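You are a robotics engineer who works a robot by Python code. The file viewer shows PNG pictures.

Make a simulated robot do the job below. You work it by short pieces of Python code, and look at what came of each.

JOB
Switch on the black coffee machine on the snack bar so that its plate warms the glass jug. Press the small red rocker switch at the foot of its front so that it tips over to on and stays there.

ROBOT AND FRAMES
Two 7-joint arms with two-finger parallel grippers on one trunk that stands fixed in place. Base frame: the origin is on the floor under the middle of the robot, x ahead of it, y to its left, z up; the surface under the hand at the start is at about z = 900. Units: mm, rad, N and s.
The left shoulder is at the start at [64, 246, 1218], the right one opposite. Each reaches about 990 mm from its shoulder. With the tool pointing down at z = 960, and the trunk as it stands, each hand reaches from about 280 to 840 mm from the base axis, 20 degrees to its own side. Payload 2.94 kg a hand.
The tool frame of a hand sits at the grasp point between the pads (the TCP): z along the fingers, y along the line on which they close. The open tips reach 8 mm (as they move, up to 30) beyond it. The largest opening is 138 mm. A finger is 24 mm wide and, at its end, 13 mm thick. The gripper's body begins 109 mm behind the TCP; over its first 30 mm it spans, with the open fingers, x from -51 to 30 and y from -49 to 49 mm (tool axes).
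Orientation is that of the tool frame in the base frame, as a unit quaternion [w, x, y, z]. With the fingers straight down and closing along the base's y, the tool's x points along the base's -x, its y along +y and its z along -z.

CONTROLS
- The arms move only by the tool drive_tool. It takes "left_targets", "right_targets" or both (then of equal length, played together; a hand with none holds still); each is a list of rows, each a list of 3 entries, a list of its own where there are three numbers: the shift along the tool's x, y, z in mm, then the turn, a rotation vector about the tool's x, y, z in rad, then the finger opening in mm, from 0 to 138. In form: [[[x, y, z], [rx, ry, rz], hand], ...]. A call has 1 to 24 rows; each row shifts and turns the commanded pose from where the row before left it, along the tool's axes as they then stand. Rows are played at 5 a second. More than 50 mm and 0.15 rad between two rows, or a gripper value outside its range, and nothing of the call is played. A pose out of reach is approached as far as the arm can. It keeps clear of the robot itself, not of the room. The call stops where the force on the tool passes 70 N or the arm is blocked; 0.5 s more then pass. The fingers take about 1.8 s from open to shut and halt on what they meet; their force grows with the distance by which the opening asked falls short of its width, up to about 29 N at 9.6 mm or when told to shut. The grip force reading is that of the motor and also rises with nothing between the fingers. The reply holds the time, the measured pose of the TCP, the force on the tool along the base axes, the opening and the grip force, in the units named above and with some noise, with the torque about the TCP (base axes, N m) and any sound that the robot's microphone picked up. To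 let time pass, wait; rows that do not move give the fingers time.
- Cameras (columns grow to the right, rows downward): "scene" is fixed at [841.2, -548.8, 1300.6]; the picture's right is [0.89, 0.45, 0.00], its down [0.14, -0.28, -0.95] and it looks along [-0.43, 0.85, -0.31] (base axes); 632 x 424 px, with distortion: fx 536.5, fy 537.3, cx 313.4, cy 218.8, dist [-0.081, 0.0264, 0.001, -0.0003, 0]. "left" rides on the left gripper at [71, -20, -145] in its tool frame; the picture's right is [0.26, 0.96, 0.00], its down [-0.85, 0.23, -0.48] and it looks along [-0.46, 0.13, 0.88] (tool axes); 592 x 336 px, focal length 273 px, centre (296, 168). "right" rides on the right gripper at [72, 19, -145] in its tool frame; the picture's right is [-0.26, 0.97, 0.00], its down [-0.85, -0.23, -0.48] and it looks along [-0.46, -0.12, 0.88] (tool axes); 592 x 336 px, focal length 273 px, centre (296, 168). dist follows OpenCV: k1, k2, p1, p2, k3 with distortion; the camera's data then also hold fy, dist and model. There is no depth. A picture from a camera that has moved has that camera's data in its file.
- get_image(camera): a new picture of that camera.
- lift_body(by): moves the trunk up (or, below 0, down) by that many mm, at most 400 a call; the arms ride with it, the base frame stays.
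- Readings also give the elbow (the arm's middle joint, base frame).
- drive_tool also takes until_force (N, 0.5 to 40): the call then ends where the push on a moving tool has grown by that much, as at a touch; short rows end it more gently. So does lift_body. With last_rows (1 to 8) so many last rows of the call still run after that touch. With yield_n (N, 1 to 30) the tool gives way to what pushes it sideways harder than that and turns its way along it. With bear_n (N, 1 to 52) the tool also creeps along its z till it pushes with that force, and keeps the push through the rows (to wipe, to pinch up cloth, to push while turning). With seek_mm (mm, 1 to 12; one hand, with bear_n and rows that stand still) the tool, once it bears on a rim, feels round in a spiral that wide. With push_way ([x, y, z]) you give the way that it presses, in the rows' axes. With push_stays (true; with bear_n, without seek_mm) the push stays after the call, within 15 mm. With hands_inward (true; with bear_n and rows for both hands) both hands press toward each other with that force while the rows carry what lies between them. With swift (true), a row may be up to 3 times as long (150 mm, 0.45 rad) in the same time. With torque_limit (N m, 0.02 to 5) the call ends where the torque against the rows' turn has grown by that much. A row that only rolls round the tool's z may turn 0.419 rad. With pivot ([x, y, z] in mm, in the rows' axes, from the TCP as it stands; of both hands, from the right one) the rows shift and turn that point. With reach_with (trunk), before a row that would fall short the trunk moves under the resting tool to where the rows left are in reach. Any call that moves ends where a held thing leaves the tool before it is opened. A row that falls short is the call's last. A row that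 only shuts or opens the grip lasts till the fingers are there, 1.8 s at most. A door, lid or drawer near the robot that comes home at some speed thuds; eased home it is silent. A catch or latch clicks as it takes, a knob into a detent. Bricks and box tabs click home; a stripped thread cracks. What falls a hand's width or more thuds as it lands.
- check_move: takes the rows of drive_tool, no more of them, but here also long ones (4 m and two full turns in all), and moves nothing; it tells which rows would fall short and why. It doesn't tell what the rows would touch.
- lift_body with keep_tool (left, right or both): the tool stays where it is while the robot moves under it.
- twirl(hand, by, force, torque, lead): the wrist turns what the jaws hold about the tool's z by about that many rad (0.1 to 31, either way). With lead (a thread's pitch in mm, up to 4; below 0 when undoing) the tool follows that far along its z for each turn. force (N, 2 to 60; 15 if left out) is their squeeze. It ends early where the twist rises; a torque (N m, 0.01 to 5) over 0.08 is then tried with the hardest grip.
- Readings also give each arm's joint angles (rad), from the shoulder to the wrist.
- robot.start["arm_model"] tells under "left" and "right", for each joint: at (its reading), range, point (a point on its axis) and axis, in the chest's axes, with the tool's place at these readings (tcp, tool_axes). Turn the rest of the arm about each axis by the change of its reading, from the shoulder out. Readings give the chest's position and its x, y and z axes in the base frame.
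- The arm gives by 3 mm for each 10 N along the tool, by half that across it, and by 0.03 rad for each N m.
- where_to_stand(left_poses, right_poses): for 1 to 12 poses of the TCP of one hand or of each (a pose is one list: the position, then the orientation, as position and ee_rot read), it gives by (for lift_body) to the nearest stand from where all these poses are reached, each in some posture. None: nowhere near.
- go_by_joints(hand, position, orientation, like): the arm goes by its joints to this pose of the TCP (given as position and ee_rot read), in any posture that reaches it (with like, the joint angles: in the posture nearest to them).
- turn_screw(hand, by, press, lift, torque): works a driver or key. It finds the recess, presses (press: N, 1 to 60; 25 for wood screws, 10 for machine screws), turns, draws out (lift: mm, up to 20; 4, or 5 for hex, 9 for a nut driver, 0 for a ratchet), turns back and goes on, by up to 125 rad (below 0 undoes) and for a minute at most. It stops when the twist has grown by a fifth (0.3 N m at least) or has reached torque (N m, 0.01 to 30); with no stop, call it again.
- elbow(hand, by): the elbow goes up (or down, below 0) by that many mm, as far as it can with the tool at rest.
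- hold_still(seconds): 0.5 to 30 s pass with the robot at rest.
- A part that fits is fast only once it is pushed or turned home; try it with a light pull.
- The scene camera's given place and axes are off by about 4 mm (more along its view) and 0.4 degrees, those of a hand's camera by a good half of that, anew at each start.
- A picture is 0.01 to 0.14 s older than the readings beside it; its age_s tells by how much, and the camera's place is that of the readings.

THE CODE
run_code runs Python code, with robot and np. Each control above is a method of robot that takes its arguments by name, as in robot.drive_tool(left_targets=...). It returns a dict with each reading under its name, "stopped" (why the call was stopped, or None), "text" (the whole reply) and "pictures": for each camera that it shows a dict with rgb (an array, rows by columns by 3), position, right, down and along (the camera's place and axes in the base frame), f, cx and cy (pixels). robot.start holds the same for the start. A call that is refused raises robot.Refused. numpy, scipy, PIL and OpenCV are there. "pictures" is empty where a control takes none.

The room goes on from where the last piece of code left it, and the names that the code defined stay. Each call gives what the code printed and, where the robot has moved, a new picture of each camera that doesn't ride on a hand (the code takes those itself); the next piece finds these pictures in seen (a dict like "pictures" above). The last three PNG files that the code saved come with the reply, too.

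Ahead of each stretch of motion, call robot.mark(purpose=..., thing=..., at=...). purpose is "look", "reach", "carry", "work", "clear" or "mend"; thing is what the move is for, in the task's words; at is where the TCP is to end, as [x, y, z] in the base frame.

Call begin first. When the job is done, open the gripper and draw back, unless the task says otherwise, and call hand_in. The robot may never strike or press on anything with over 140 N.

Request:
begin()

```text
The code runs in /workdir/runs/start0.
t: 0.0
left_position: [507.5, 393.3, 1134.3]
left_ee_rot: [0.001, 0.0, 1.0, 0.0]
left_contact_force: [-0.1, 0.0, -0.2]
left_ft_torque: [0.01, -0.03, 0.0]
left_opening: 138.0
left_finger_force: 0.0
left_joint angles: [1.066, 1.41, -0.456, 2.007, 1.817, -1.984, 0.899]
left_elbow: [237.0, 581.0, 1246.8]
right_position: [685.0, -136.1, 1188.6]
right_ee_rot: [0.0, 0.0, 1.0, 0.0]
right_contact_force: [0.5, -0.9, 1.0]
right_ft_torque: [0.0, 0.03, -0.01]
right_opening: 138.0
right_finger_force: 0.0
right_joint angles: [1.686, 0.681, -0.892, 1.25, 1.59, -2.011, 0.953]
right_elbow: [425.8, -333.6, 1297.5]
trunk travel left (down, up): [-381.0, 353.0]
chest position: [24.0, 0.1, 1209.6]
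chest axes: [[0.9978, 0.0, -0.0667], [0.0, 1.0, -0.0002], [0.0667, 0.0002, 0.9978]]
at 0 s; pictures: scene
```

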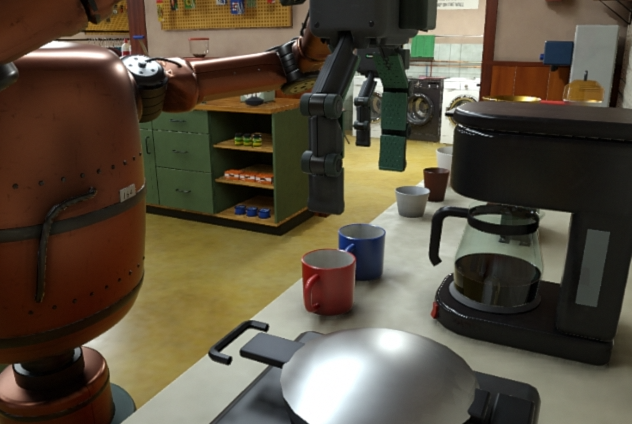

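```python
from PIL import Image
import cv2
print(robot.start.keys())
print(robot.start['arm_model'])
P={}
for c in ['scene','left','right']:
    r=robot.get_image(camera=c)
    p=r['pictures'][c]; P[c]=p
    print(c,{k:v for k,v in p.items() if k!='rgb'})
    Image.fromarray(p['rgb']).resize((p['rgb'].shape[1]*2,p['rgb'].shape[0]*2),Image.LANCZOS).save(c+'0.png')
```

```text
dict_keys(['stopped', 'text', 't', 'left_position', 'left_ee_rot', 'left_contact_force', 'left_ft_torque', 'left_opening', 'left_finger_force', 'left_joint angles', 'left_elbow', 'right_position', 'right_ee_rot', 'right_contact_force', 'right_ft_torque', 'right_opening', 'right_finger_force', 'right_joint angles', 'right_elbow', 'trunk travel left (down, up)', 'chest position', 'chest axes', 'pictures', 'arm_model'])
{'left': {'at': [1.06692, 1.41058, -0.45518, 2.00661, 1.81689, -1.98426, 0.89937], 'range': [[-1.15192, 2.96706], [-0.40143, 2.56563], [-2.56563, 2.56563], [0.03491, 2.51327], [-2.86234, 2.86234], [-2.00713, 2.00713], [-3.00197, 3.00197]], 'point': [[19.5, 174.7, 0.2], [38.7, 245.3, 11.0], [82.4, 348.5, 17.7], [209.0, 578.0, 49.8], [290.4, 520.2, 106.9], [468.8, 392.5, 213.6], [472.5, 392.5, 158.7]], 'axis': [[0.0001, -0.9553, -0.2957], [0.4825, -0.259, 0.8367], [-0.3889, -0.9193, -0.0602], [0.4928, -0.1523, -0.8567], [-0.5414, 0.7171, -0.4389], [-0.7807, -0.6225, -0.054], [-0.0681, -0.0011, 0.9977]], 'slides': [False, False, False, False, False, False, False], 'tcp': [486.3, 392.7, -42.8], 'tool_axes': [[-0.9977, -0.0005, -0.0681], [-0.0005, 1.0, 0.0011], [0.0681, 0.0011, -0.9977]]}, 'right': {'at': [1.68546, 0.68068, -0.89256, 1.25035, 1.5893, -2.00992, 0.95243], 'range': [[-1.15192, 2.96706], [-0.40143, 2.56563], [-2.56563, 2.56563], [0.03491, 2.51327], [-2.86234, 2.86234], [-2.00713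, 2.00713], [-3.00197, 3.00197]], 'point': [[19.6, -175.2, 0.1], [41.3, -242.0, 23.3], [144.8, -278.3, 47.1], [393.4, -335.1, 115.7], [473.7, -272.1, 168.7], [643.3, -136.7, 280.2], [647.0, -136.7, 225.3]], 'axis': [[-0.0001, -0.9554, 0.2953], [0.1148, -0.2934, -0.9491], [0.9223, -0.3236, 0.2116], [-0.321, -0.336, 0.8855], [0.495, 0.7376, 0.4593], [0.8132, -0.5795, 0.0541], [0.0665, 0.0002, -0.9978]], 'slides': [False, False, False, False, False, False, False], 'tcp': [660.4, -136.6, 23.7], 'tool_axes': [[-0.9978, -0.0003, -0.0665], [-0.0003, 1.0, 0.0002], [0.0665, 0.0002, -0.9978]]}}
scene {'position': array([ 841.2, -548.8, 1300.6]), 'right': array([0.8932, 0.4497, 0.    ]), 'down': array([ 0.1399, -0.2779, -0.9504]), 'along': array([-0.4274,  0.8488, -0.3112]), 'f': 536.5, 'cx': 313.4, 'cy': 218.8, 'fy': 537.3, 'dist': array([-0.081 ,  0.0264,  0.001 , -0.0003,  0.    ]), 'model': 'radial', 'age_s': 0.049}
left {'position': array([ 435.5,  374.2, 1278. ]), 'right': array([-2.617e-01,  9.651e-01, -5.000e-04]), 'down': array([0.848 , 0.2303, 0.4774]), 'along': array([ 0.4609,  0.1246, -0.8786]), 'f': 273.3, 'cx': 296.0, 'cy': 168.0, 'age_s': 0.023}
right {'position': array([ 613.4, -116.1, 1334.8]), 'right': array([2.606e-01, 9.654e-01, 4.000e-04]), 'down': array([ 0.8484, -0.2292,  0.4772]), 'along': array([ 0.4608, -0.1241, -0.8788]), 'f': 273.3, 'cx': 296.0, 'cy': 168.0, 'age_s': 0.036}
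at 0 s; pictures: scene0.png, left0.png, right0.png
```

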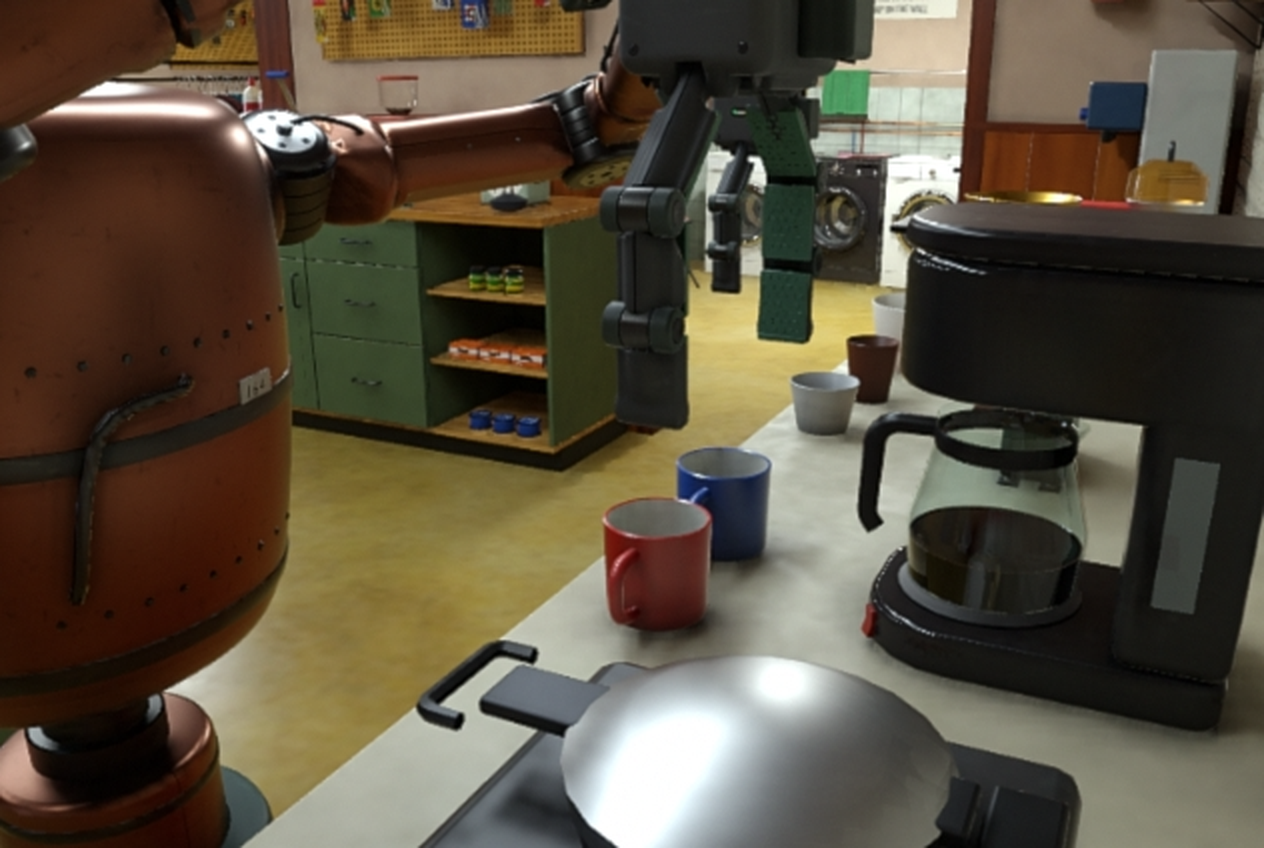

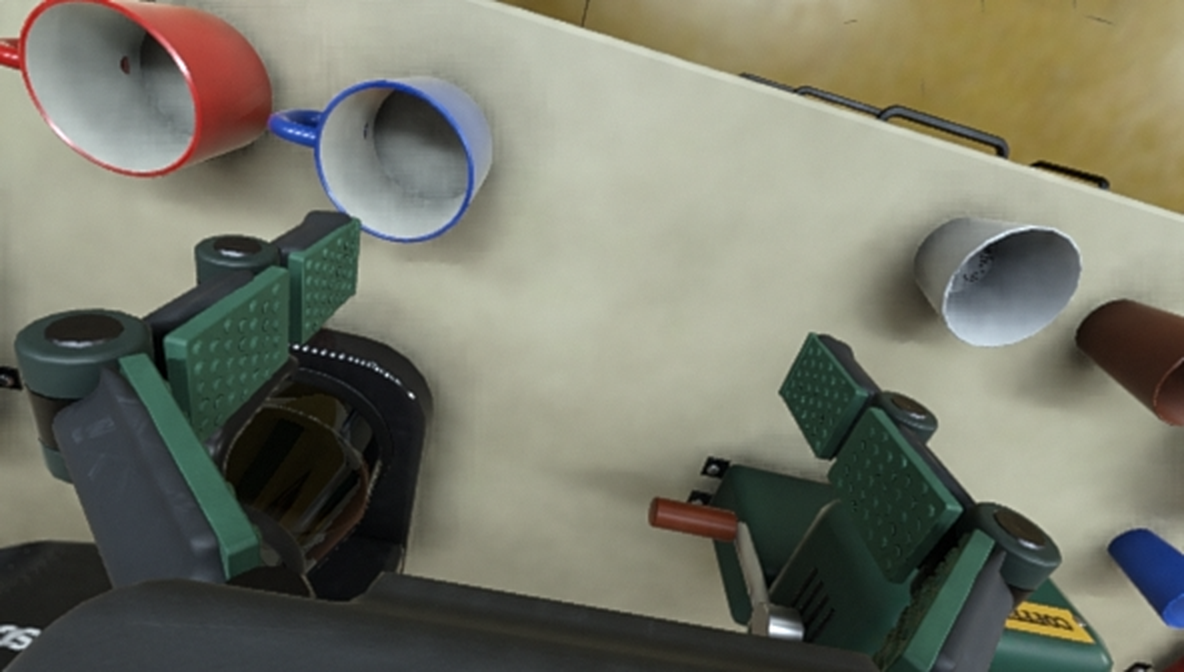

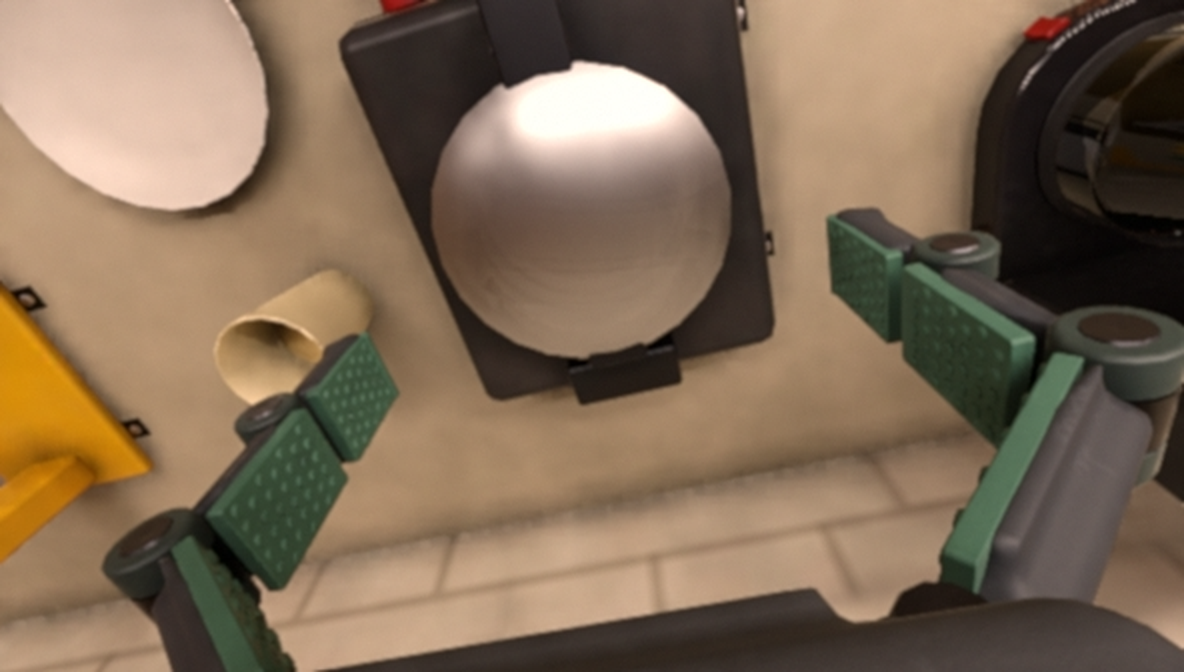

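```python
def ray(p,u,v):
    if 'dist' in p:
        K=np.array([[p['f'],0,p['cx']],[0,p.get('fy',p['f']),p['cy']],[0,0,1]])
        x,y=cv2.undistortPoints(np.array([[[u,v]]],float),K,np.array(p['dist']))[0,0]
    else:
        x=(u-p['cx'])/p['f'];y=(v-p['cy'])/p['f']
    d=np.array(p['along'])+x*np.array(p['right'])+y*np.array(p['down'])
    return np.array(p['position']),d/np.linalg.norm(d)
def onz(p,u,v,z):
    o,d=ray(p,u,v);return o+d*(z-o[2])/d[2]
def tri(*rs):
    A=np.zeros((3,3));b=np.zeros(3)
    for o,d in rs:
        M=np.eye(3)-np.outer(d,d);A+=M;b+=M@o
    x=np.linalg.solve(A,b)
    return x,[float(np.linalg.norm(np.cross(x-o,d))) for o,d in rs]
def proj(p,X):
    q=np.array(X,float)-p['position'];c=np.array([q@p['right'],q@p['down'],q@p['along']])
    K=np.array([[p['f'],0,p['cx']],[0,p.get('fy',p['f']),p['cy']],[0,0,1]])
    return cv2.projectPoints(c.reshape(1,3),np.zeros(3),np.zeros(3),K,np.array(p.get('dist',np.zeros(5)),float))[0][0,0]
def crop(p,box,s,name,gamma=1):
    im=p['rgb'][box[1]:box[3],box[0]:box[2]]
    im=(255*(im/255.)**gamma).astype(np.uint8)
    Image.fromarray(im).resize((im.shape[1]*s,im.shape[0]*s),Image.BICUBIC).save(name)
def avg(c,n=8):
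    ps=[robot.get_image(camera=c)['pictures'][c] for i in range(n)]
    p=dict(ps[0]);p['rgb']=np.mean([q['rgb'] for q in ps],0).astype(np.uint8)
    for k in ['position','right','down','along']: p[k]=np.mean([q[k] for q in ps],0)
    return p
for c in P: P[c]=avg(c,4)
crop(P['scene'],(410,280,470,340),14,'a.png',.7)
crop(P['right'],(495,0,565,50),14,'b.png',.7)
crop(P['scene'],(400,80,632,380),4,'c.png',.6)
print(tri(ray(P['scene'],435,310),ray(P['right'],523.5,14)))
```

```text
(array([683.37527554, 172.21419853, 924.03901442]), [1.702230821906538, 1.7022308219065339])
at 0 s; pictures: a.png, b.png, c.png
```

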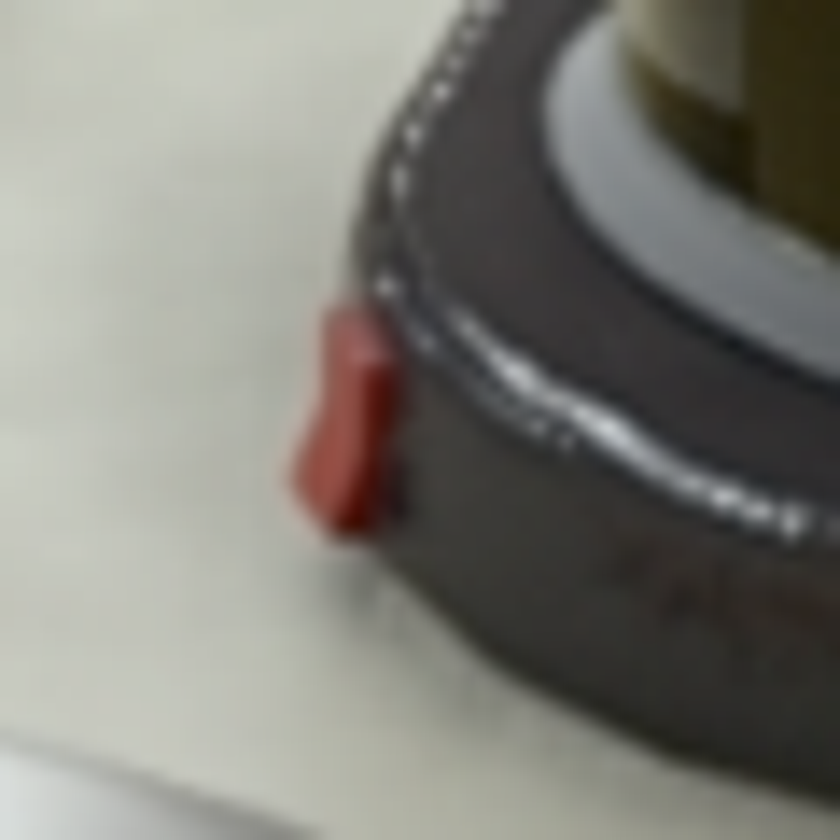

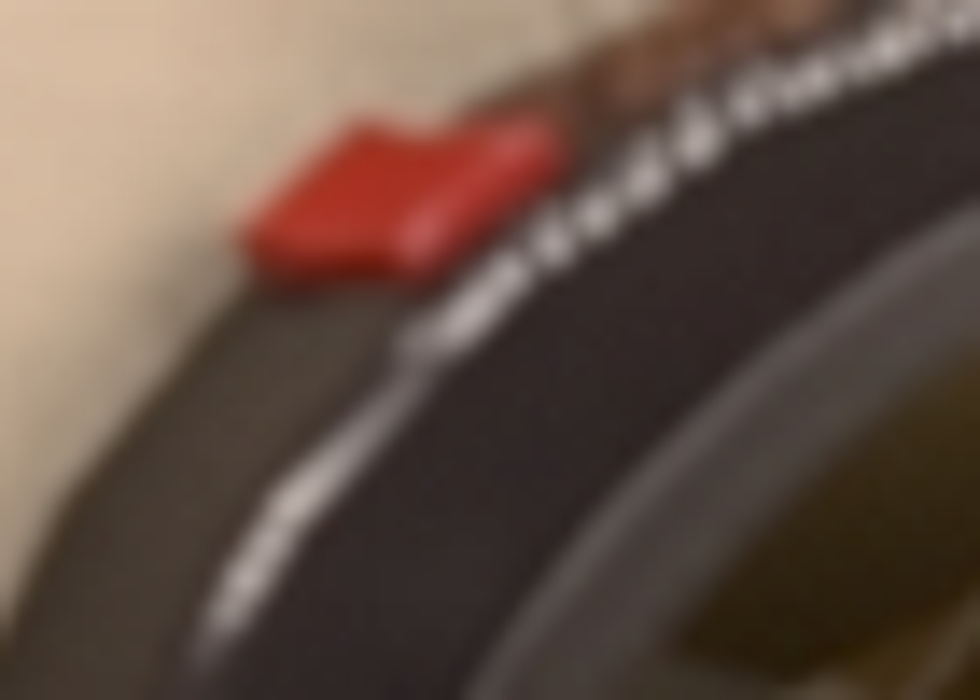

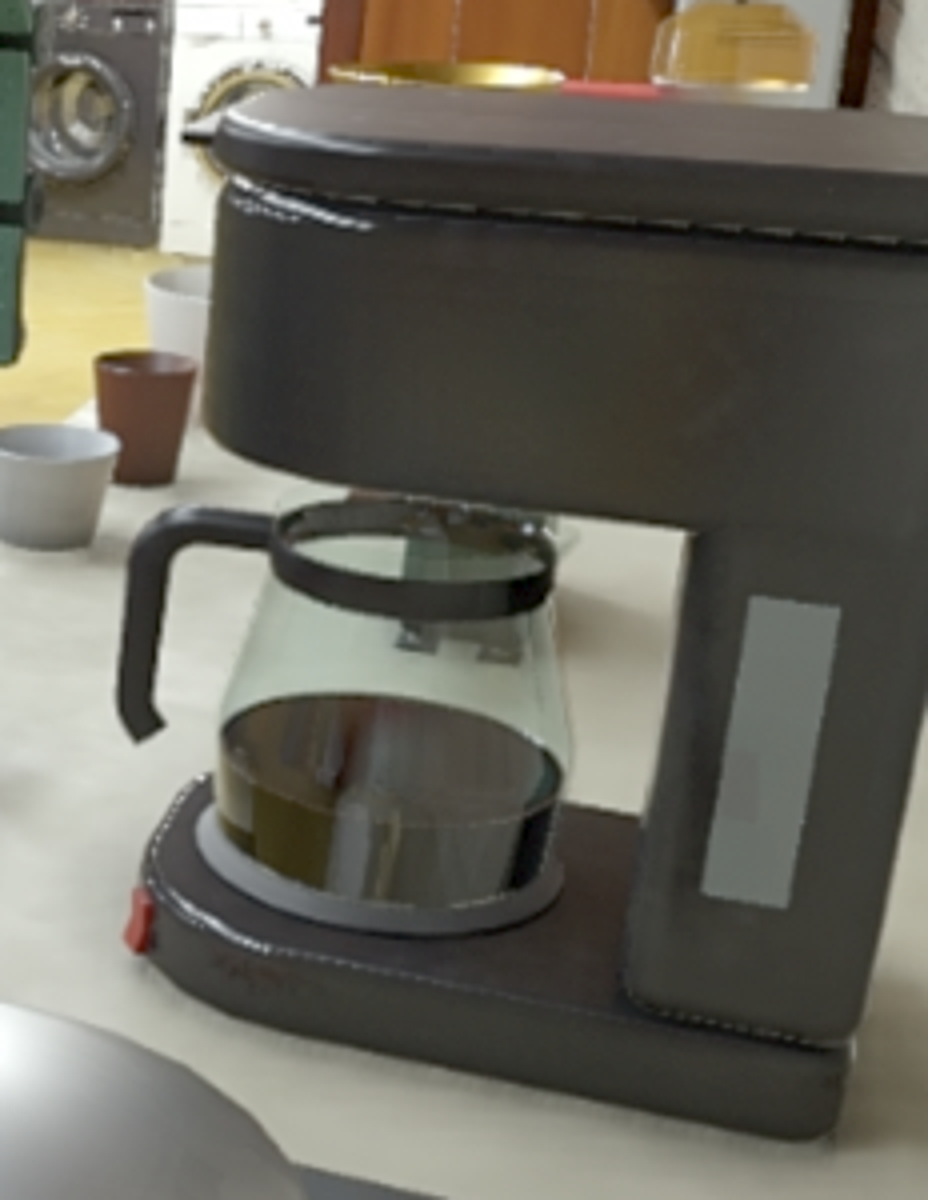

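```python
np.set_printoptions(precision=1,suppress=True)
S,L,Rr=P['scene'],P['left'],P['right']
def cs(u,v): return (410+u/14-.5,280+v/14-.5)
def cr(u,v): return (495+u/14-.5,v/14-.5)
def cc(u,v): return (400+u/4-.5,80+v/4-.5)
print('sw top near',tri(ray(S,*cs(365,358)),ray(Rr,*cr(408,255))))
print('sw top far',tri(ray(S,*cs(328,315)),ray(Rr,*cr(530,120))))
print('sw bot near',tri(ray(S,*cs(330,520)),ray(Rr,*cr(240,240))))
print('sw bot far',tri(ray(S,*cs(290,475)),ray(Rr,*cr(360,120))))
print('base bottom edge')
for uv in [(150,960),(185,990),(235,1017),(400,1057),(600,1098),(790,1138),(835,1130)]:
    print(onz(S,*cc(*uv),900))
print('right cam base edge')
for uv in [(975,220),(977,150),(982,105),(1000,70),(1025,42)]:
    print(onz(Rr,uv[0]/2,uv[1]/2,900))
print('red mug rim',tri(ray(S,328.5,258.5),ray(L,55,42)))
print('blue mug rim',tri(ray(S,361.5,231.5),ray(L,197.5,80.5)))
print('grey cup rim',tri(ray(S,412.5,190.5),ray(L,506,143)))
print('red bottom front',onz(S,328,315,900),'blue',onz(S,362,280,900))
print('counter edge',onz(L,250,1,900),onz(L,590,108,900),onz(S,136,410,900),onz(S,300,280,900),onz(S,390,205,900))
crop(L,(0,130,260,336),5,'a.png',.55)
crop(Rr,(440,0,592,260),5,'b.png',.55)
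```

```text
sw top near (array([685.5, 163.9, 936.6]), [1.8240070892332079, 1.8240070892332299])
sw top far (array([678. , 175.3, 934.5]), [1.09721550920666, 1.097215509206497])
sw bot near (array([683.6, 161.6, 918.1]), [1.6288798188815266, 1.6288798188816234])
sw bot far (array([676.4, 172.7, 916.4]), [1.5793863506059913, 1.5793863506057175])
base bottom edge
[682.9 186.9 900. ]
[700.6 169.9 900. ]
[721.9 158.4 900. ]
[781.  156.1 900. ]
[848.  158.3 900. ]
[908.4 159.5 900. ]
[922.4 171.3 900. ]
right cam base edge
[819.  150.6 900. ]
[762.  148.7 900. ]
[729.4 150.2 900. ]
[708.3 161.1 900. ]
[694.2 176.5 900. ]
red mug rim (array([515.7, 150.6, 983.4]), [0.46989768754644634, 0.46989768754671396])
blue mug rim (array([515.5, 289.2, 984. ]), [0.8829026296573992, 0.8829026296572516])
grey cup rim (array([497.3, 659. , 967.4]), [0.47850392738919373, 0.4785039273894154])
red bottom front [526.9 125.8 900. ] blue [525.8 270.3 900. ]
counter edge [431.2 316.5 900. ] [432.9 801.5 900. ] [ 427.1 -183.8  900. ] [427.  220.7 900. ] [417.5 737.  900. ]
at 0 s; pictures: a.png, b.png
```

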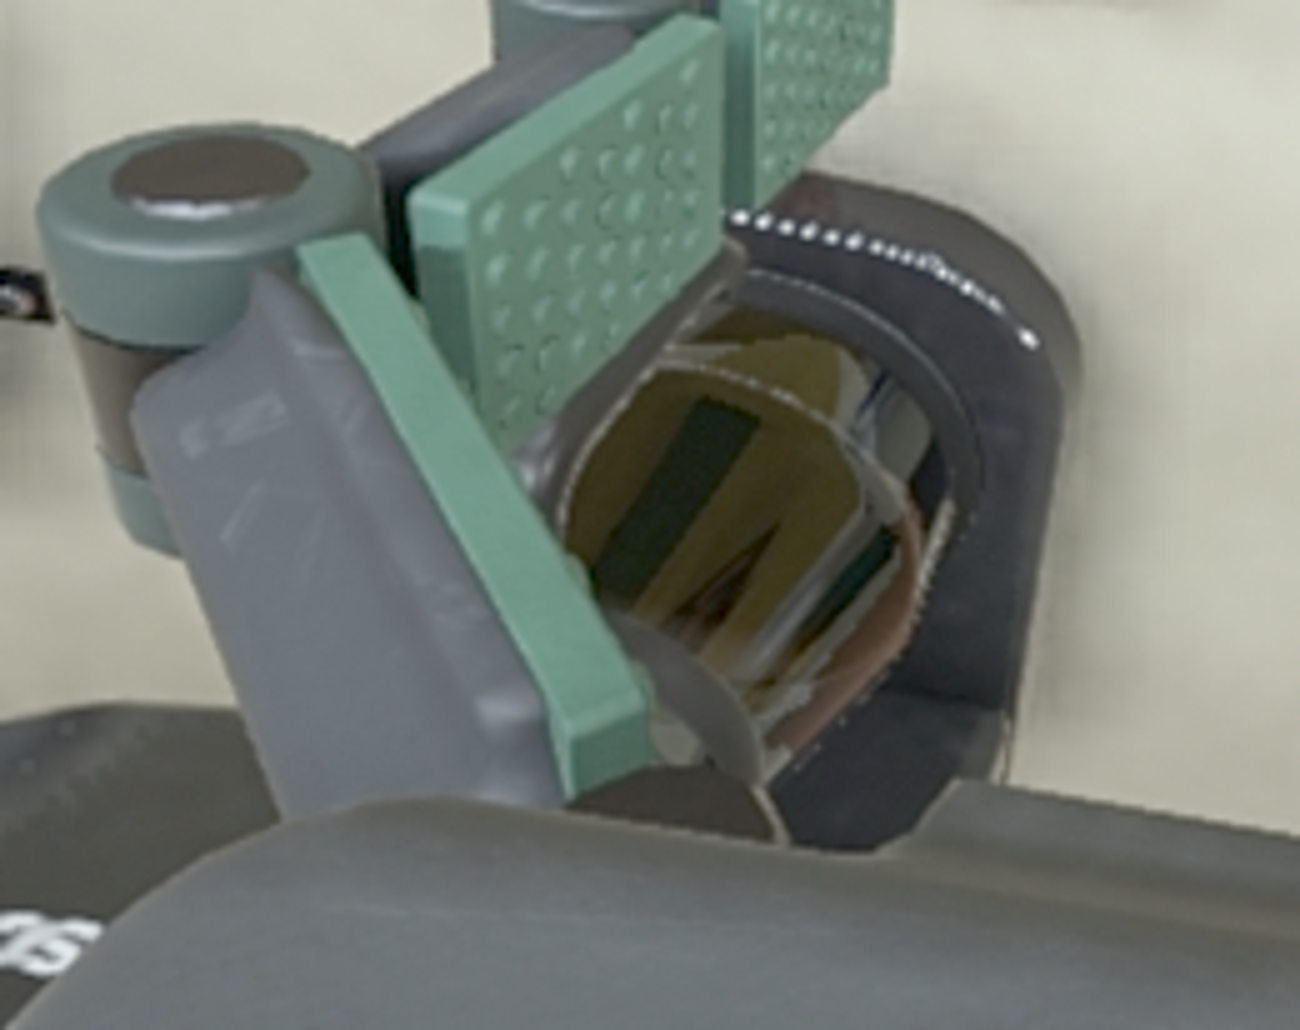

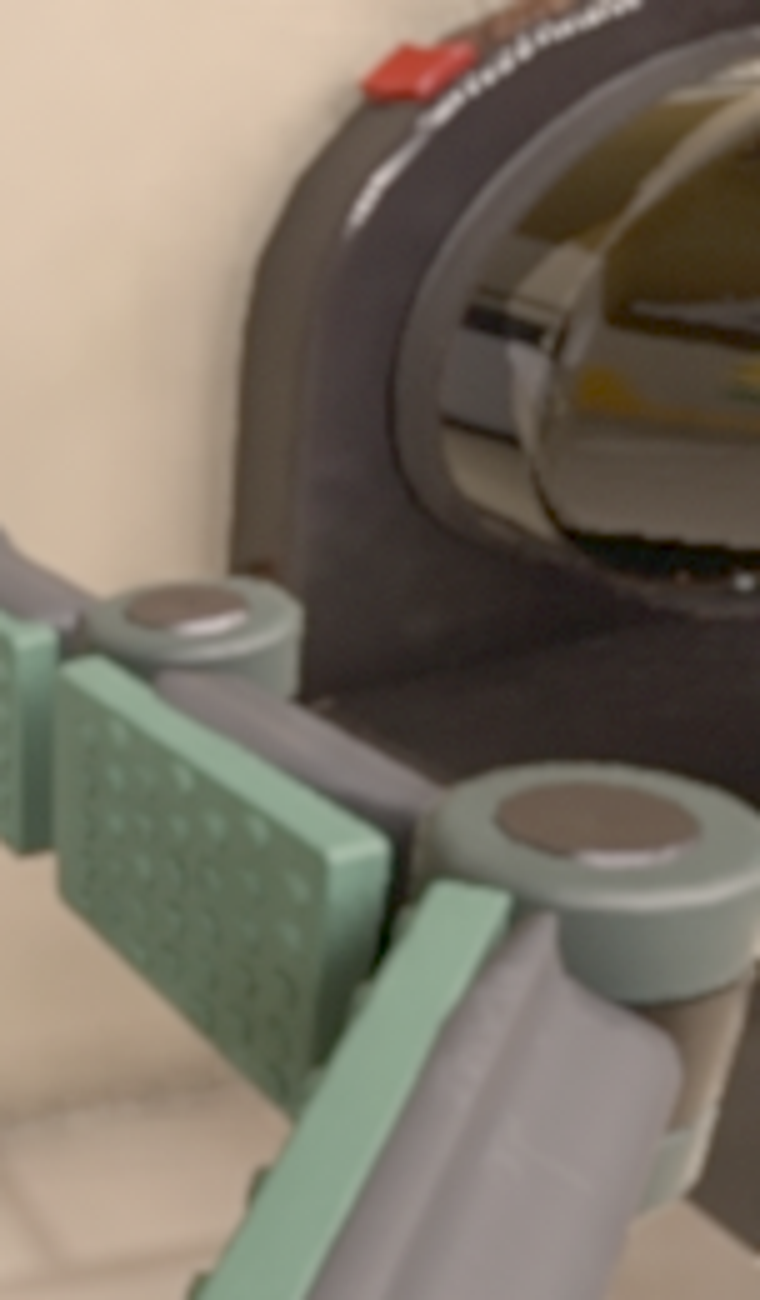

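```python
def projN(p,X):
    q=np.array(X,float).reshape(-1,3)-p['position'];c=np.stack([q@p['right'],q@p['down'],q@p['along']],1)
    x=c[:,0]/c[:,2];y=c[:,1]/c[:,2]
    if 'dist' in p:
        k1,k2,p1,p2,k3=p['dist'];r2=x*x+y*y;s=1+k1*r2+k2*r2**2
        x,y=x*s+2*p1*x*y+p2*(r2+2*x*x),y*s+p1*(r2+2*y*y)+2*p2*x*y
    return np.stack([p['cx']+p['f']*x,p['cy']+p.get('fy',p['f'])*y],1)
def ortho(p,z,xr=(420,950),yr=(-60,400),s=1.2,g=.6,step=50):
    xs=np.arange(xr[0],xr[1],1/s);ys=np.arange(yr[1],yr[0],-1/s)
    X,Y=np.meshgrid(xs,ys)
    uv=projN(p,np.stack([X,Y,np.full_like(X,z)],-1)).reshape(*X.shape,2).astype(np.float32)
    im=cv2.remap((255*(p['rgb']/255.)**g).astype(np.uint8),uv[...,0],uv[...,1],cv2.INTER_CUBIC)
    for x in range(int(np.ceil(xr[0]/step))*step,xr[1],step):
        u=int((x-xr[0])*s);im[::4,u]=(0,255,255);cv2.putText(im,str(x),(u,12),0,.4,(0,0,255))
    for y in range(int(np.ceil((yr[0]+1)/step))*step,yr[1],step):
        v=int((yr[1]-y)*s);im[v,::4]=(0,255,255);cv2.putText(im,str(y),(0,v),0,.4,(0,0,255))
    return im
Image.fromarray(np.vstack([np.hstack([ortho(p,z,s=1) for p in (S,L,Rr)]) for z in (900,936)])).save('a.png')
crop(S,(290,0,440,230),5,'b.png',.6)
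crop(S,(295,140,415,225),10,'c.png',.6)
for uv in [(140,735),(122,690),(130,550),(170,515),(275,525)]:
    o,d=ray(S,*cc(*uv))
    print([ (o+d*(y-o[1])/d[1]) for y in (210,235,260)],[projN(L,o+d*(y-o[1])/d[1])[0] for y in (210,235,260)])
```

```text
[array([666.8, 210. , 981.5]), array([661.1, 235. , 971. ]), array([655.3, 260. , 960.5])] [array([123.5, 181.2]), array([147.8, 177.7]), array([170.9, 174.4])]
[array([658.6, 210. , 998.5]), array([652.5, 235. , 988.6]), array([646.5, 260. , 978.6])] [array([115.4, 182.9]), array([141.1, 179.2]), array([165.5, 175.7])]
[array([ 657.7,  210. , 1054.5]), array([ 651.7,  235. , 1046.4]), array([ 645.6,  260. , 1038.3])] [array([ 83.4, 211.1]), array([113.5, 206.9]), array([142.1, 202.9])]
[array([ 671.7,  210. , 1070.1]), array([ 666.1,  235. , 1062.5]), array([ 660.5,  260. , 1054.9])] [array([ 74. , 231.8]), array([104.9, 227.6]), array([134.2, 223.6])]
[array([ 710.1,  210. , 1071.7]), array([ 705.8,  235. , 1064.1]), array([ 701.5,  260. , 1056.6])] [array([ 77.1, 259.8]), array([106.2, 256. ]), array([133.8, 252.4])]
at 0 s; pictures: a.png, b.png, c.png
```

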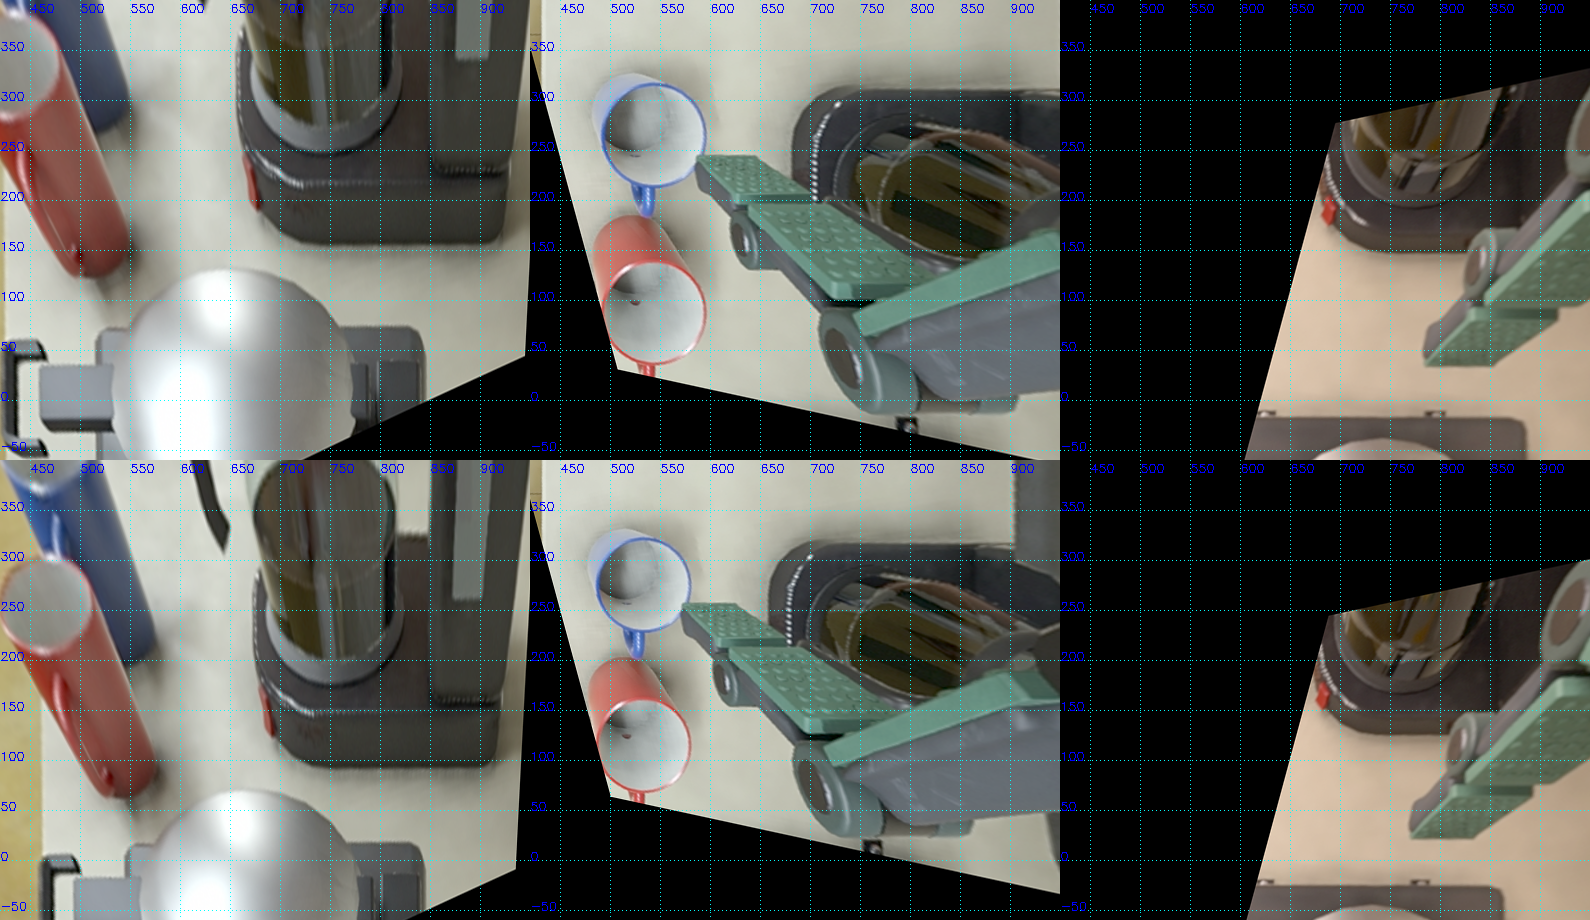

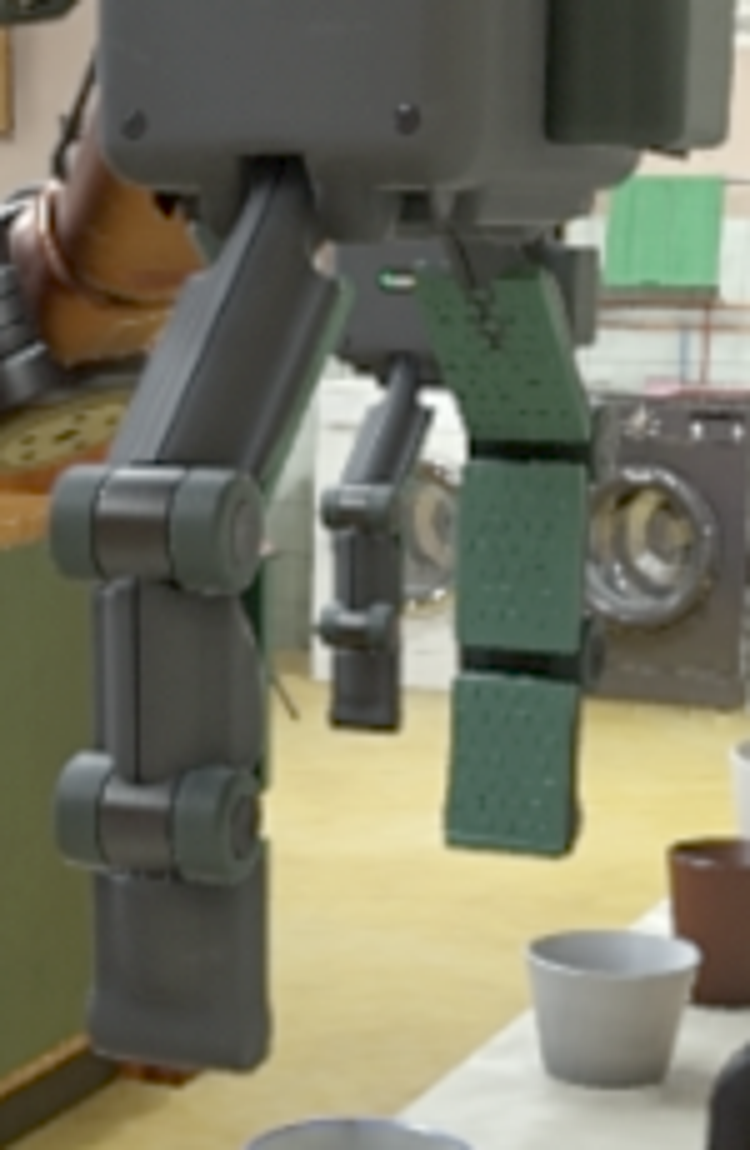

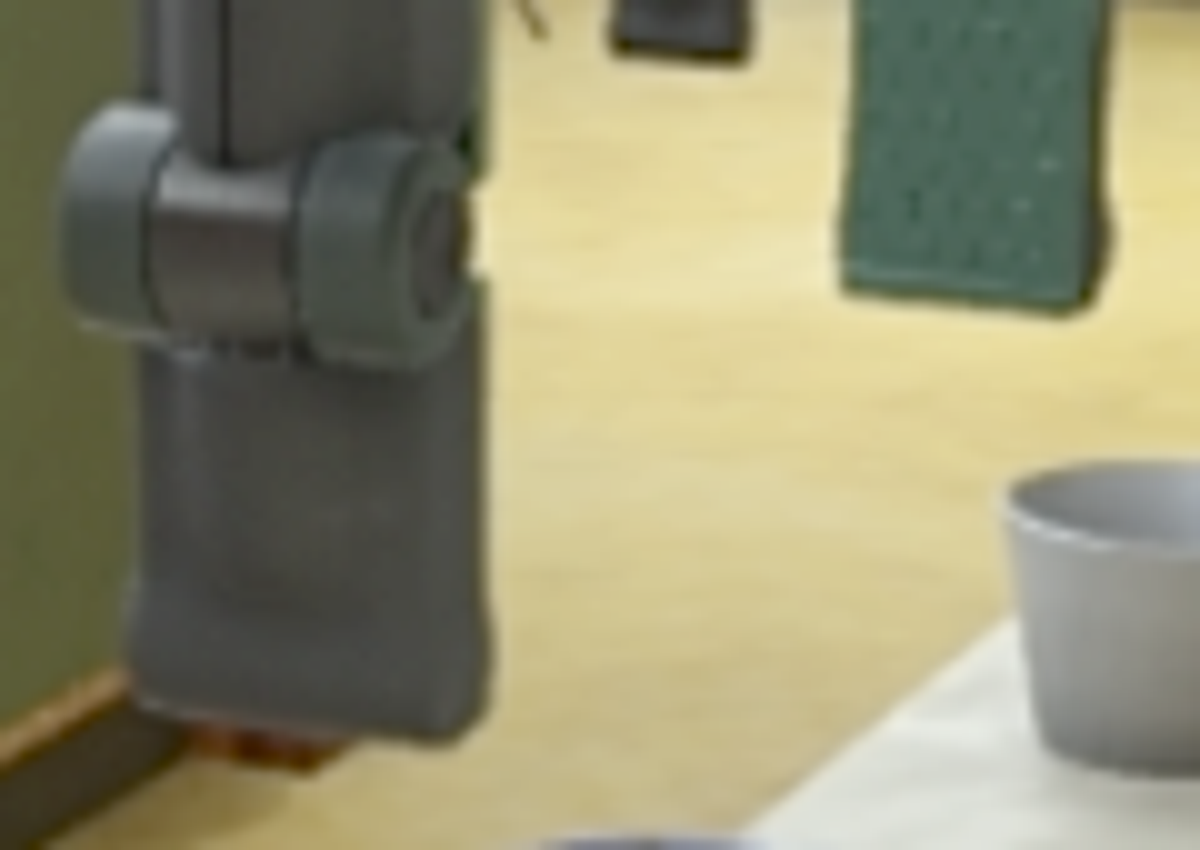

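```python
from scipy.spatial.transform import Rotation as Rot, Slerp
def q2R(q): return Rot.from_quat([q[1],q[2],q[3],q[0]]).as_matrix()
def frame(yaw,pitch):
    y,p=np.radians([yaw,pitch]);h=np.array([np.cos(y),np.sin(y),0]);l=np.array([-np.sin(y),np.cos(y),0]);u=np.array([0,0,1.])
    z=h*np.cos(p)-u*np.sin(p)
    return np.stack([np.cross(l,z),l,z],1),h,l
cp=np.array(robot.start['right_position'],float);cR=q2R(robot.start['right_ee_rot'])
def mkrows(poses,op):
    p,R=cp.copy(),cR.copy();rows=[]
    for i,(p2,R2) in enumerate(poses):
        rows.append([(R.T@(p2-p)).tolist(),Rot.from_matrix(R.T@R2).as_rotvec().tolist(),float(op[i] if hasattr(op,'__len__') else op)]);p,R=p2,R2
    return rows
def line(p2,R2,n,ease=True):
    sl=Slerp([0,1],Rot.from_matrix([cR,R2]));out=[]
    for i in range(1,n+1):
        t=i/n;s=t*t*(3-2*t) if ease else t
        out.append((cp+(p2-cp)*s,sl(s).as_matrix()))
    return out
RF,h,l=frame(37,64);up=np.array([0,0,1.])
sw=np.array([681,168,917.])
pf=sw-RF@np.array([-12,0,30.])
ps=pf-32*h-35*l+42*up
print(pf,ps)
poses=line(ps,RF,14)
print(robot.check_move(right_targets=mkrows(poses+[(pf-15*h,RF),(pf+6*h,RF)],0))['text'])
for uv in [(205,420),(220,190),(185,135)]:
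    o,d=ray(S,*cc(*uv));print([ (o+d*(y-o[1])/d[1]) for y in (190,210,230)])
print('waffle top',tri(ray(S,378,360),ray(Rr,291,105)))
```

```text
[661.9 153.6 938.7] [657.4 106.4 980.7]
every row is in reach
[array([ 686. ,  190. , 1112.5]), array([ 681.8,  210. , 1107.4]), array([ 677.6,  230. , 1102.3])]
[array([ 685.1,  190. , 1193.4]), array([ 680.9,  210. , 1190.5]), array([ 676.7,  230. , 1187.6])]
[array([ 671.8,  190. , 1211.3]), array([ 667.2,  210. , 1208.9]), array([ 662.7,  230. , 1206.4])]
waffle top (array([ 699.1, -142.5, 1023.3]), [3.8793881168555604, 3.8793881168555324])
at 0 s; pictures: scene
```

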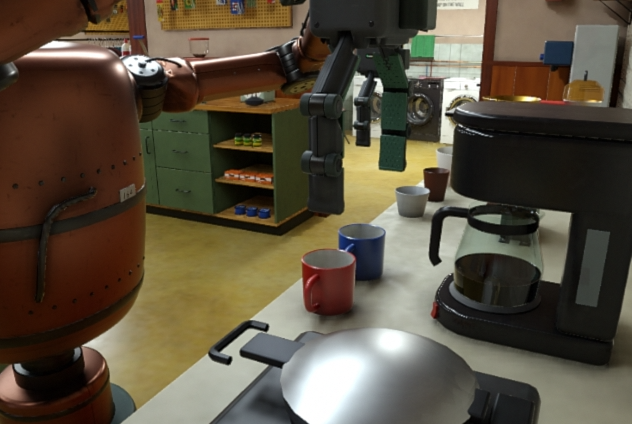

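```python
def go(poses,op,**k):
    global cp,cR
    r=robot.drive_tool(right_targets=mkrows(poses,op),**k)
    if r['stopped']: cp=np.array(r['right_position'],float);cR=q2R(r['right_ee_rot'])
    else: cp,cR=poses[-1][0].copy(),poses[-1][1].copy()
    print('\n'.join(s for s in r['text'].split('\n') if not s.startswith(('left','chest','trunk'))));print('stopped',r['stopped'])
    return r
robot.mark(purpose='reach',thing='red rocker switch of the coffee machine',at=ps.tolist())
r1=go(poses,[max(0,138-16*(i+1)) for i in range(14)])
S1=avg('scene');R1=avg('right');L1=avg('left',3)
crop(R1,(0,0,592,336),2,'a.png',.7)
crop(S1,(360,230,480,350),8,'b.png',.7)
crop(L1,(0,0,592,336),2,'c.png',.7)
```

```text
t: 3.2
right_position: [658.1, 106.9, 981.3]
right_ee_rot: [0.214, -0.308, 0.924, 0.072]
right_contact_force: [-0.2, -0.7, -0.6]
right_ft_torque: [0.04, -0.03, -0.02]
right_opening: 0.0
right_finger_force: 22.4
right_joint angles: [1.508, 0.517, -1.288, 1.688, 1.159, -1.237, 0.887]
right_elbow: [435.7, -297.6, 1201.3]
right joints allow a turn about the tool's z of: [2.967, -4.014]
stopped None
at 3 s; pictures: scene, a.png, b.png, c.png
```

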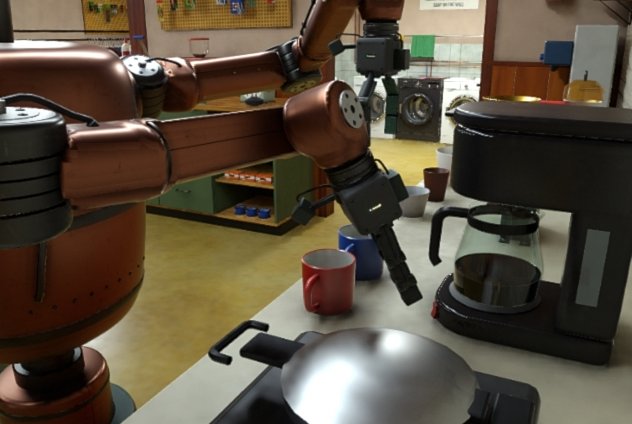

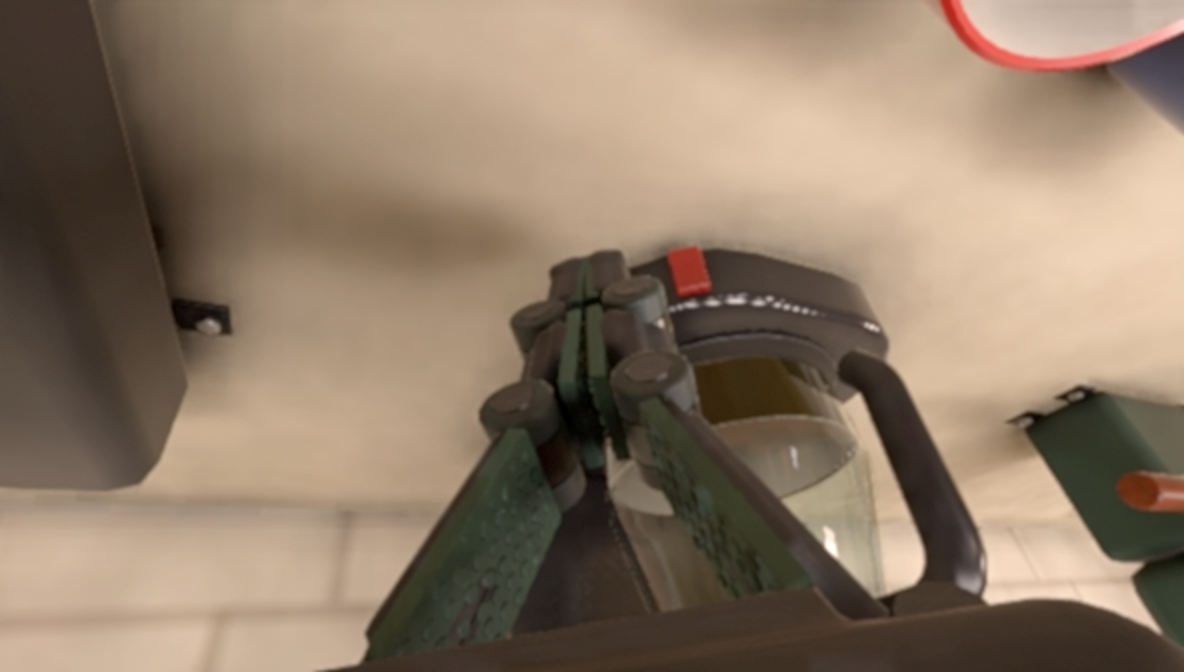

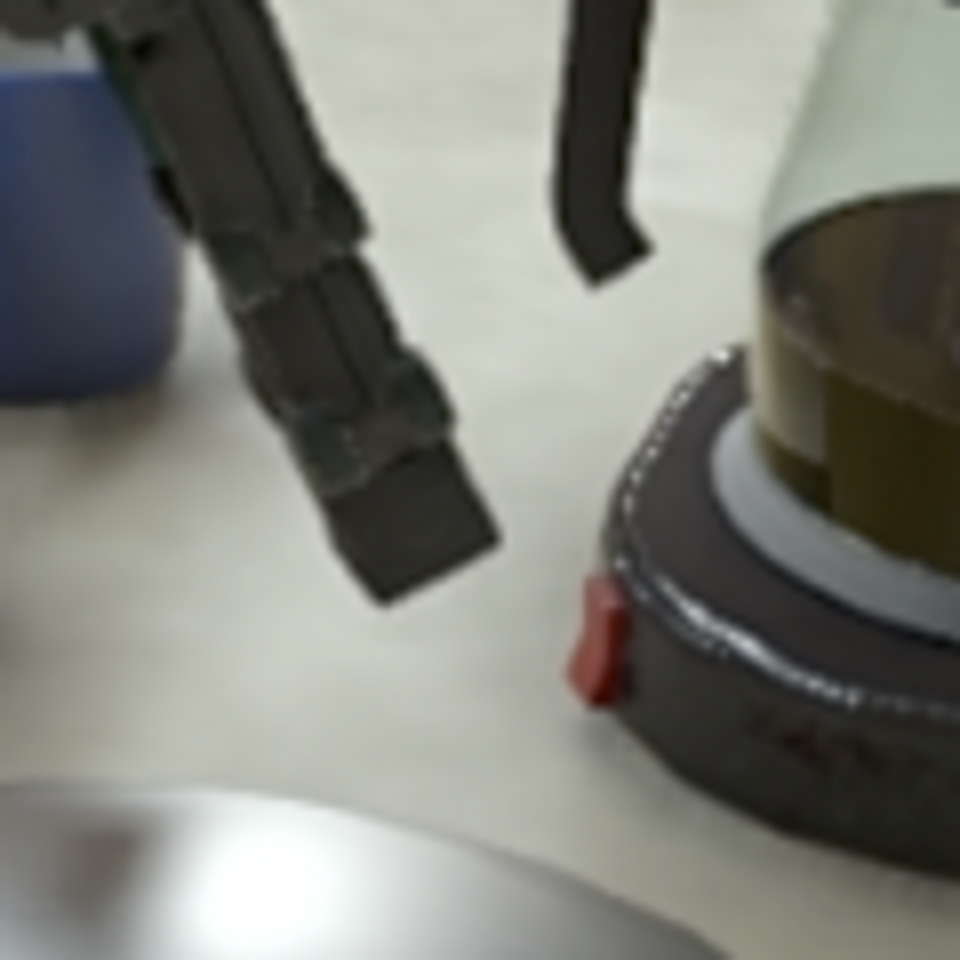

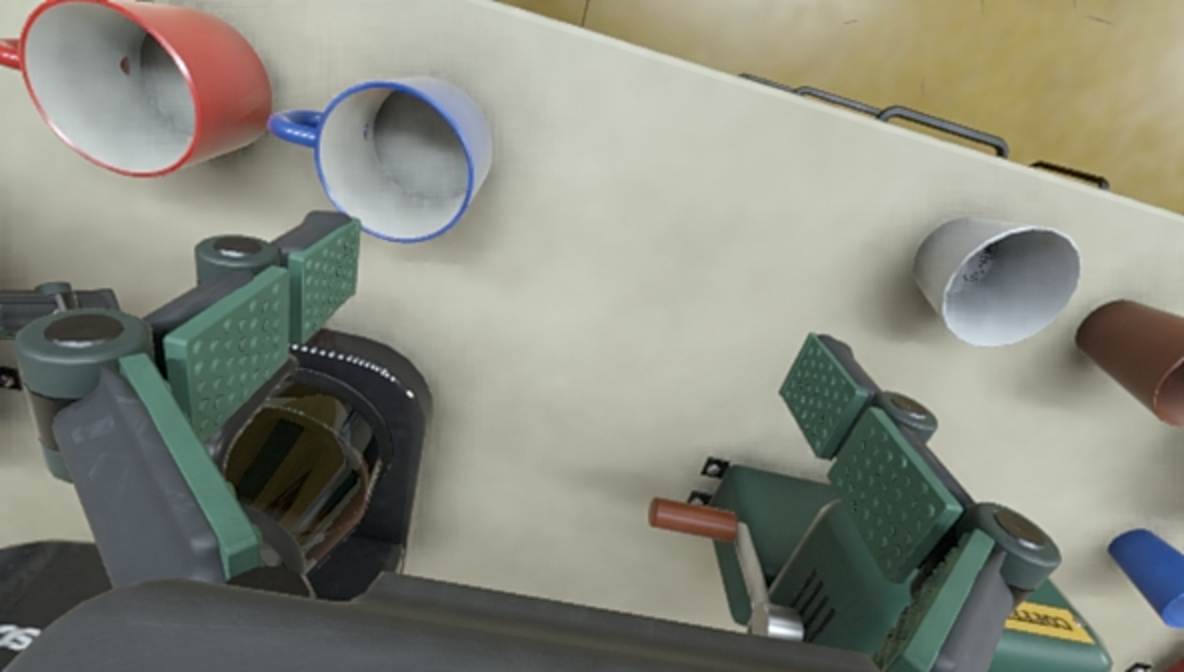

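```python
crop(R1,(265,110,370,170),12,'a.png',.7)
crop(S1,(395,280,455,330),18,'b.png',.6)
crop(L1,(0,130,80,180),12,'c.png',.6)
p1=np.array(r1['right_position']);Q1=q2R(r1['right_ee_rot'])
for zt in (20,25,30):
  for x in (-12,12):
    for y in (-13,0,13):
        X=p1+Q1@np.array([x,y,zt]);print(zt,x,y,(projN(S1,X)[0]+.5-[395,280])*18,(projN(R1,X)[0]+.5-[265,110])*12,(projN(L1,X)[0]+.5-[0,130])*12)
print(Q1.T@(R1['position']-p1))
```

```text
20 -12 -13 [554.1 367.2] [226.6 666.6] [570.4 460. ]
20 -12 0 [492.1 291.9] [445.6 613.9] [663.8 420.5]
20 -12 13 [432.1 219. ] [668.6 560.3] [758.4 380.5]
20 12 -13 [276.3 516.7] [100.9 287.6] [493.9 249.1]
20 12 0 [218.7 438.9] [332.5 228.1] [586.9 208.2]
20 12 13 [162.9 363.6] [568.5 167.5] [681.1 166.7]
25 -12 -13 [577.3 418. ] [230.2 626.9] [619.  456.8]
25 -12 0 [515.1 342.1] [444.3 575.1] [711.5 417.9]
25 -12 13 [454.8 268.5] [662.  522.4] [805.1 378.4]
25 12 -13 [300.2 567.1] [107.8 254.7] [543.7 248.8]
25 12 0 [242.4 488.7] [333.8 196.3] [635.7 208.5]
25 12 13 [186.4 412.8] [564.  136.8] [728.9 167.6]
30 -12 -13 [600.3 468.4] [233.7 588.9] [666.4 453.8]
30 -12 0 [537.9 391.9] [442.9 538. ] [757.9 415.3]
30 -12 13 [477.5 317.8] [655.7 486.1] [850.5 376.3]
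30 12 -13 [324.  617.2] [114.3 223.3] [592.1 248.6]
30 12 0 [266.  538.3] [335. 166.] [683.2 208.8]
30 12 13 [209.7 461.8] [559.7 107.7] [775.4 168.4]
[  70.5   18.8 -146.5]
at 3 s; pictures: a.png, b.png, c.png
```

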